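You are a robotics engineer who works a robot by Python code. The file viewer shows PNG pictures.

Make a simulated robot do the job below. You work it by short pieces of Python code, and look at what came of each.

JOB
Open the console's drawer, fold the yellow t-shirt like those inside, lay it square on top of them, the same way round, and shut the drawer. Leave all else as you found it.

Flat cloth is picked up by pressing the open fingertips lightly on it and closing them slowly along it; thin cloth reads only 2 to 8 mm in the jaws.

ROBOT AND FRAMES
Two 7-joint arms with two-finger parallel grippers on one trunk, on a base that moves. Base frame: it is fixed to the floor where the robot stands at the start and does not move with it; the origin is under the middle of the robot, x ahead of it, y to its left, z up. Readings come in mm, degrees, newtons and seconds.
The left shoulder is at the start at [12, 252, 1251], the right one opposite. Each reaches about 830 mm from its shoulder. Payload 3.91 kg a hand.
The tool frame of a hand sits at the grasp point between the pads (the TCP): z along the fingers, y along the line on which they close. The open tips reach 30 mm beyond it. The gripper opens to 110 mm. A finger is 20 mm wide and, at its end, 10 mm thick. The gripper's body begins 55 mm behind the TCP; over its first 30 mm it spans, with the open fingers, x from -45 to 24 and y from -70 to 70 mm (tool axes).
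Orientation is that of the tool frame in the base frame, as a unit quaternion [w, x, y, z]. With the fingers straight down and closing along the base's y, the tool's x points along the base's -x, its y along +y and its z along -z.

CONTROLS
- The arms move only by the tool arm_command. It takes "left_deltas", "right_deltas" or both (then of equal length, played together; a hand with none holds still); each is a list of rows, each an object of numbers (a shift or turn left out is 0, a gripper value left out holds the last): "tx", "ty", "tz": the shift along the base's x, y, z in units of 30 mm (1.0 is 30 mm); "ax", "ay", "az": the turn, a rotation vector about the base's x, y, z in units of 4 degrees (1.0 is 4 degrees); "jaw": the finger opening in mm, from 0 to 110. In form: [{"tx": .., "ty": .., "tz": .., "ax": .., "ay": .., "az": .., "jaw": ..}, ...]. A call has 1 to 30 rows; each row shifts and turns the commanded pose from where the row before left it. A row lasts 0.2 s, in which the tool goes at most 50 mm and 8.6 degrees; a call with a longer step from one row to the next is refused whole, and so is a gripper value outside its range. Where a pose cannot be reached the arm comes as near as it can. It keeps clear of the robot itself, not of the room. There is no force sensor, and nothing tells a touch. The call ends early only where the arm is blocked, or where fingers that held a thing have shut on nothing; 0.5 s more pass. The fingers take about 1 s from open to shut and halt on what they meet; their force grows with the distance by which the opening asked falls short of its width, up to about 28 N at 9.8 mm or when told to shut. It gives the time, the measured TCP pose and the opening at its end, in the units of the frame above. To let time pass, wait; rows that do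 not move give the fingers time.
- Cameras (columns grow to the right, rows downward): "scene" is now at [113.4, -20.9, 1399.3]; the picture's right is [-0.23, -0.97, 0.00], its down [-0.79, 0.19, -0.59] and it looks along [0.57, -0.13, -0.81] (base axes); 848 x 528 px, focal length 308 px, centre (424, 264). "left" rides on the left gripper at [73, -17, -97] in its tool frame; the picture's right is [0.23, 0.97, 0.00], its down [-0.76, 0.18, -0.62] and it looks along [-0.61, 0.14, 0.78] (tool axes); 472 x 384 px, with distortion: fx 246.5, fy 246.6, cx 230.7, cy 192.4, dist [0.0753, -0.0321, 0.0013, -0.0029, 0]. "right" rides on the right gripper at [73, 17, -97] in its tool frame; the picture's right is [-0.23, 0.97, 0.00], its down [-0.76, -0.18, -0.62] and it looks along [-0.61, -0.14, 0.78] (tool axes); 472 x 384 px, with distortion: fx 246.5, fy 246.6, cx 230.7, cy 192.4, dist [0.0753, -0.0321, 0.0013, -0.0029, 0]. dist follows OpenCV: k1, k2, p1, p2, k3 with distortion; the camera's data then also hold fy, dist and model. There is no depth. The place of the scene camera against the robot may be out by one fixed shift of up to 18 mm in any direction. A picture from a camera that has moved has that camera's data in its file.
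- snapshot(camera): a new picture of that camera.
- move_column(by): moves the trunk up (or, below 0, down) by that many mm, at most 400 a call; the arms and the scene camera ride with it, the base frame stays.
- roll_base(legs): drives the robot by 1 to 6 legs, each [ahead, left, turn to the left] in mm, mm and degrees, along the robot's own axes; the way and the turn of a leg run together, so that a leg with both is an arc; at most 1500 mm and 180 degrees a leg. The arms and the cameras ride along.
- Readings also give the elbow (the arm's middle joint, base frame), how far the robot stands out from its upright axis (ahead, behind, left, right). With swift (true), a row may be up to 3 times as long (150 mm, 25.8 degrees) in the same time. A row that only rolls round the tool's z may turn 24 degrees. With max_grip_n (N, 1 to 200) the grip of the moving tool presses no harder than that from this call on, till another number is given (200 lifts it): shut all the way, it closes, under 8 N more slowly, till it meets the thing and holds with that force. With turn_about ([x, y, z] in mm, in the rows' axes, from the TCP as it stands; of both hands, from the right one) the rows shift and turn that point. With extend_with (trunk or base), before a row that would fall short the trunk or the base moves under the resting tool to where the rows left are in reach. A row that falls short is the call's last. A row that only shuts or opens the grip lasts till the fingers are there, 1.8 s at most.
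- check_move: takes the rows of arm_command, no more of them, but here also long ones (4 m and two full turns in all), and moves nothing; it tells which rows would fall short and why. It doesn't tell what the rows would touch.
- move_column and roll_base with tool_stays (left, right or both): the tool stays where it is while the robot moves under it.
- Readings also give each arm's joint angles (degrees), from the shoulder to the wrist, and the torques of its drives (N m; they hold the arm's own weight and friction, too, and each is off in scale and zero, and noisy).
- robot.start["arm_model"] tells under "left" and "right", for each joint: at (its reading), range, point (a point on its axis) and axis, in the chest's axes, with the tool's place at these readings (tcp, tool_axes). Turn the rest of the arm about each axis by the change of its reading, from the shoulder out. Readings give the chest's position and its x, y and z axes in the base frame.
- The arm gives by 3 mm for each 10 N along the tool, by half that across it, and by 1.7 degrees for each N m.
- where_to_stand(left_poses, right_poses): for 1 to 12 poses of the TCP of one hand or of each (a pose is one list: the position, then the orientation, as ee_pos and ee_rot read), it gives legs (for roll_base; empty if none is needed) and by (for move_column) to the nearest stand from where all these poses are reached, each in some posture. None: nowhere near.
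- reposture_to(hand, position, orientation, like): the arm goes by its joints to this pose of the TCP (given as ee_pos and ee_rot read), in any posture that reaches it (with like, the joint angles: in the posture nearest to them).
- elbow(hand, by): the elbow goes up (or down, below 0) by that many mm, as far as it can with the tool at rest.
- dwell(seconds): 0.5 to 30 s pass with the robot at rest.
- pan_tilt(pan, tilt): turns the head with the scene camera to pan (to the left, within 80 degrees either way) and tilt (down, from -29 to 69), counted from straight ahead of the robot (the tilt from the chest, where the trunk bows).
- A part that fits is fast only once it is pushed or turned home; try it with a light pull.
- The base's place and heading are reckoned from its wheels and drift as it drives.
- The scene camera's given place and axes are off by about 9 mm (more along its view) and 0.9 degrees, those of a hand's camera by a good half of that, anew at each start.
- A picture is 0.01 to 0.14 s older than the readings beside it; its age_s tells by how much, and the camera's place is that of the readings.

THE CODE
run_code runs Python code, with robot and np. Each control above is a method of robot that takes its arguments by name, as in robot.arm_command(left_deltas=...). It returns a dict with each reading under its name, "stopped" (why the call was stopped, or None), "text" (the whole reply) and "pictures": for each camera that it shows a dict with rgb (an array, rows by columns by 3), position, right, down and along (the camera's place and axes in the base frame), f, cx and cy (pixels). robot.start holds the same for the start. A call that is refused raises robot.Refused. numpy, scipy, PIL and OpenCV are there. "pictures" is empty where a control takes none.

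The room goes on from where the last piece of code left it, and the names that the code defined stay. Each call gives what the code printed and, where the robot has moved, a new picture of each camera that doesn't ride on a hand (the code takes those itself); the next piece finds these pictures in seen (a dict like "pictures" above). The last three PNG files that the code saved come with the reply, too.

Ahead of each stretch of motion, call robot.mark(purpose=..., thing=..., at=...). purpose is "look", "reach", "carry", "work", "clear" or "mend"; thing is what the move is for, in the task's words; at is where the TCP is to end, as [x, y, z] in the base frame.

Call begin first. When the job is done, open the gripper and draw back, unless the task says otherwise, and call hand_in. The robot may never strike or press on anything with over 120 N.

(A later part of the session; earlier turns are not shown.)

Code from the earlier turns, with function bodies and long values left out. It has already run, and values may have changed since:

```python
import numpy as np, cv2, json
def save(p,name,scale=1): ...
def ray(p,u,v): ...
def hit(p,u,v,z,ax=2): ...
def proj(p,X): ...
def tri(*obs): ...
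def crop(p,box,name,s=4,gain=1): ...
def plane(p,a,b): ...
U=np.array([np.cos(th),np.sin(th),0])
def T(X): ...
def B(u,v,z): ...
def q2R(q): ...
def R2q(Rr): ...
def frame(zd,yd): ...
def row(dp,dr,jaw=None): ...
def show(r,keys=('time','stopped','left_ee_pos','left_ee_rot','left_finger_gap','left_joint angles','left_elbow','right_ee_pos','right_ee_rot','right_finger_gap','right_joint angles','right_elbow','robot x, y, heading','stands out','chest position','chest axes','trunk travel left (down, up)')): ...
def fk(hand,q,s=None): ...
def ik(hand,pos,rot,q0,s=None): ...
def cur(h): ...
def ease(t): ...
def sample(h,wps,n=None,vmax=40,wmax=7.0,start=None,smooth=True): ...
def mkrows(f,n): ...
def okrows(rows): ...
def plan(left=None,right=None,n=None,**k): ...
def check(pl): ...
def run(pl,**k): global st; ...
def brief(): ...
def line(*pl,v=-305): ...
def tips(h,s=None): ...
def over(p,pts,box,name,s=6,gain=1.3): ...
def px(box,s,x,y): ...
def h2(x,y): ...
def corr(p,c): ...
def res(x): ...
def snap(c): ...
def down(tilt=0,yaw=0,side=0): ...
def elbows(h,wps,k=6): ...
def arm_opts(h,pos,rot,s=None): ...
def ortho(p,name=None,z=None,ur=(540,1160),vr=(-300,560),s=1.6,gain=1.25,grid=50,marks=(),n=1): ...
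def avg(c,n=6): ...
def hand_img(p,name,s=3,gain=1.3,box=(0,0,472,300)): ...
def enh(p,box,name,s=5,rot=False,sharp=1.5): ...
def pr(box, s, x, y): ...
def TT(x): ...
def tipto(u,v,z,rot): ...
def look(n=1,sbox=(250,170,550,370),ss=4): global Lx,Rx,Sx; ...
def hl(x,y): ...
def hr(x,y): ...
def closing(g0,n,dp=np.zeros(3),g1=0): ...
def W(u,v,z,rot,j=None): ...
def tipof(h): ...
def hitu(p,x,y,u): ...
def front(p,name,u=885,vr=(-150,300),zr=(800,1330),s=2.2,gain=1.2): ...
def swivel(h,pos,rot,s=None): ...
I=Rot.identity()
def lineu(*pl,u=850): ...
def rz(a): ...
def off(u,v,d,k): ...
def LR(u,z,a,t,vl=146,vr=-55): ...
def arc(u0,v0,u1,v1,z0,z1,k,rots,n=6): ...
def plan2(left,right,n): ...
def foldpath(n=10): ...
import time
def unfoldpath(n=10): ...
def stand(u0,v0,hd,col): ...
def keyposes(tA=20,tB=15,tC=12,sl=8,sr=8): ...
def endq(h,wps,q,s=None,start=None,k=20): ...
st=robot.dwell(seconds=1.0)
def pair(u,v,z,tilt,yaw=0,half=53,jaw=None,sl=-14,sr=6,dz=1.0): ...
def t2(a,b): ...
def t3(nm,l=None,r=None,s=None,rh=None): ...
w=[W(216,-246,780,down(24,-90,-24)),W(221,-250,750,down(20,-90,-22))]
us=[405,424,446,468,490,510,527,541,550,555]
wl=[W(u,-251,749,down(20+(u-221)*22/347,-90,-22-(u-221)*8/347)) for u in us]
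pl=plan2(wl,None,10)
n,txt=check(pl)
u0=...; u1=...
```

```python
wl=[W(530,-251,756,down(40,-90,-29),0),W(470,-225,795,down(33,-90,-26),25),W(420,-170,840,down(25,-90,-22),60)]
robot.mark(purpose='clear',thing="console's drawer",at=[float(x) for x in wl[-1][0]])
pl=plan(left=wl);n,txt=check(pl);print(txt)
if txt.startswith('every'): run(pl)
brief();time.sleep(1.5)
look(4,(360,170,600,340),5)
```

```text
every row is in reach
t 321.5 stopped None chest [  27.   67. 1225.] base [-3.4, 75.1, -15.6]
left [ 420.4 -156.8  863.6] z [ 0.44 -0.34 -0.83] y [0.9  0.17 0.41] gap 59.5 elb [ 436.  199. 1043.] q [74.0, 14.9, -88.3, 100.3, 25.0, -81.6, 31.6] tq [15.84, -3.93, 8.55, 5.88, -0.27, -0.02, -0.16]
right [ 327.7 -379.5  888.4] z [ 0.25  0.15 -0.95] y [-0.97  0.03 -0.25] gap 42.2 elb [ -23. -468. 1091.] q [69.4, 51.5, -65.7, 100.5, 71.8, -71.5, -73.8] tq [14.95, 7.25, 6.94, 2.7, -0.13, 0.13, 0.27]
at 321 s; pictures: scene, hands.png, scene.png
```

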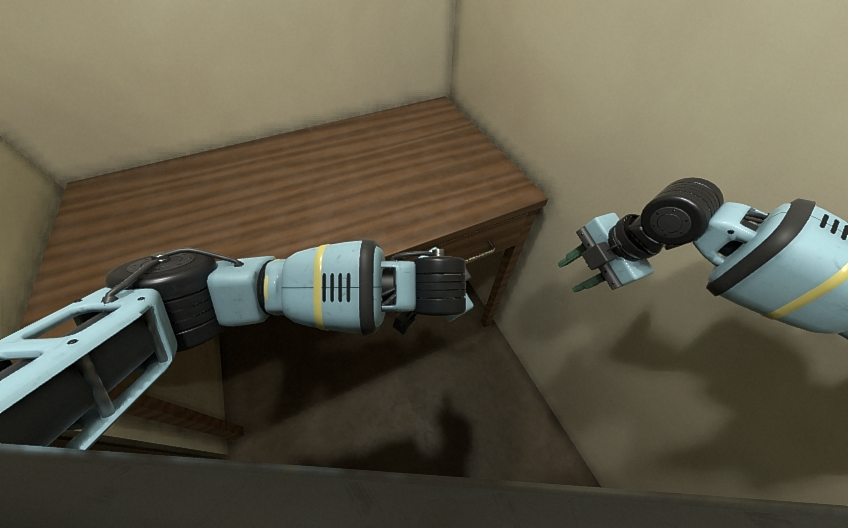

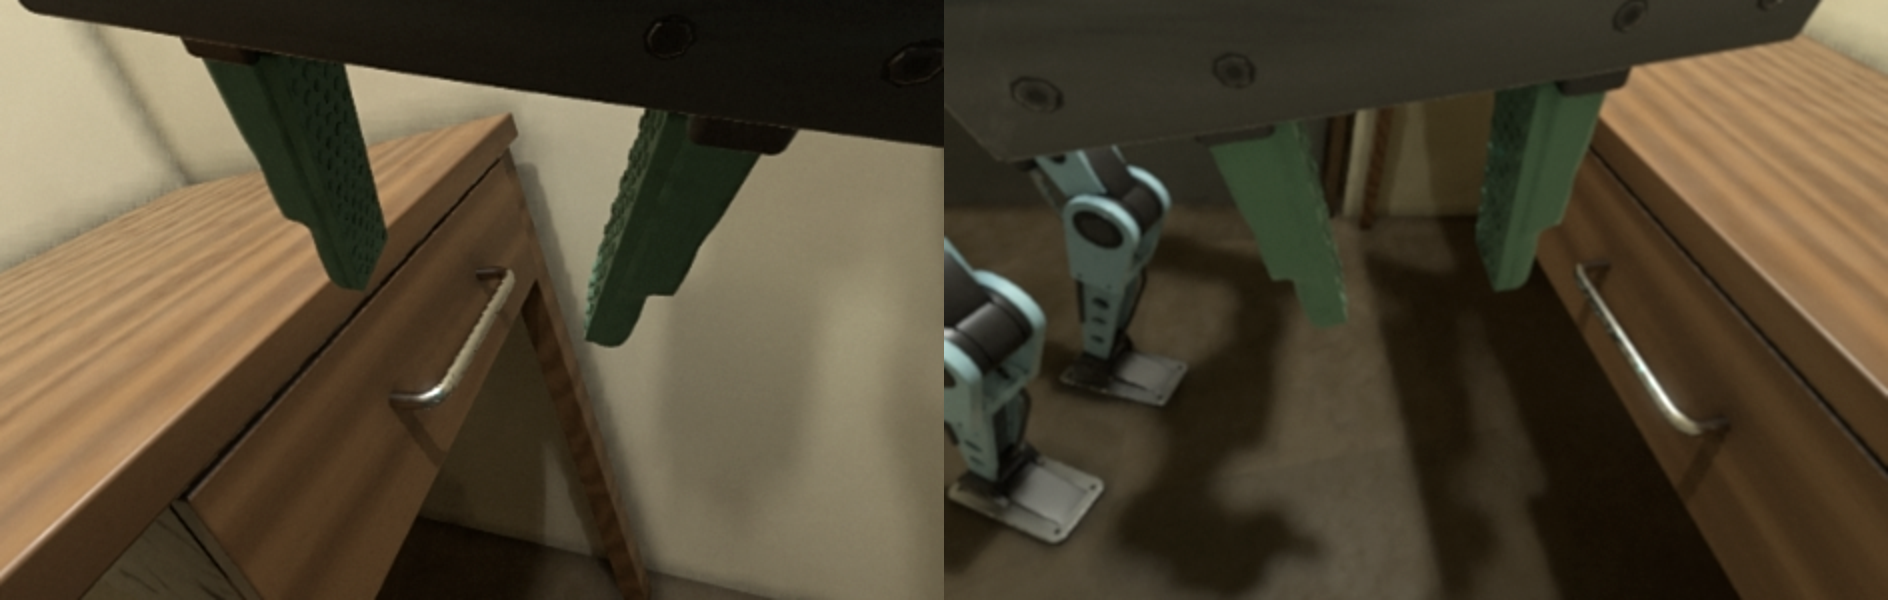

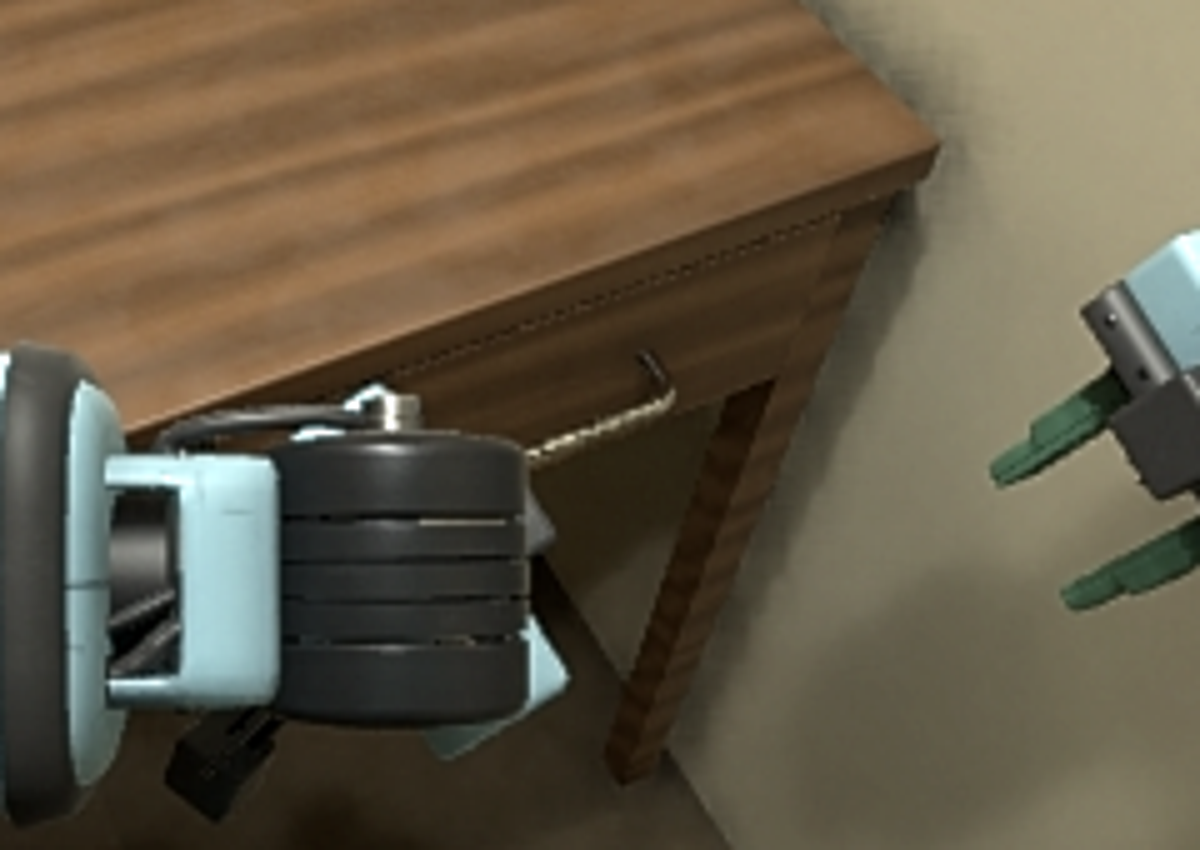

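Request:
hand_in()

```text
Handed in.
```

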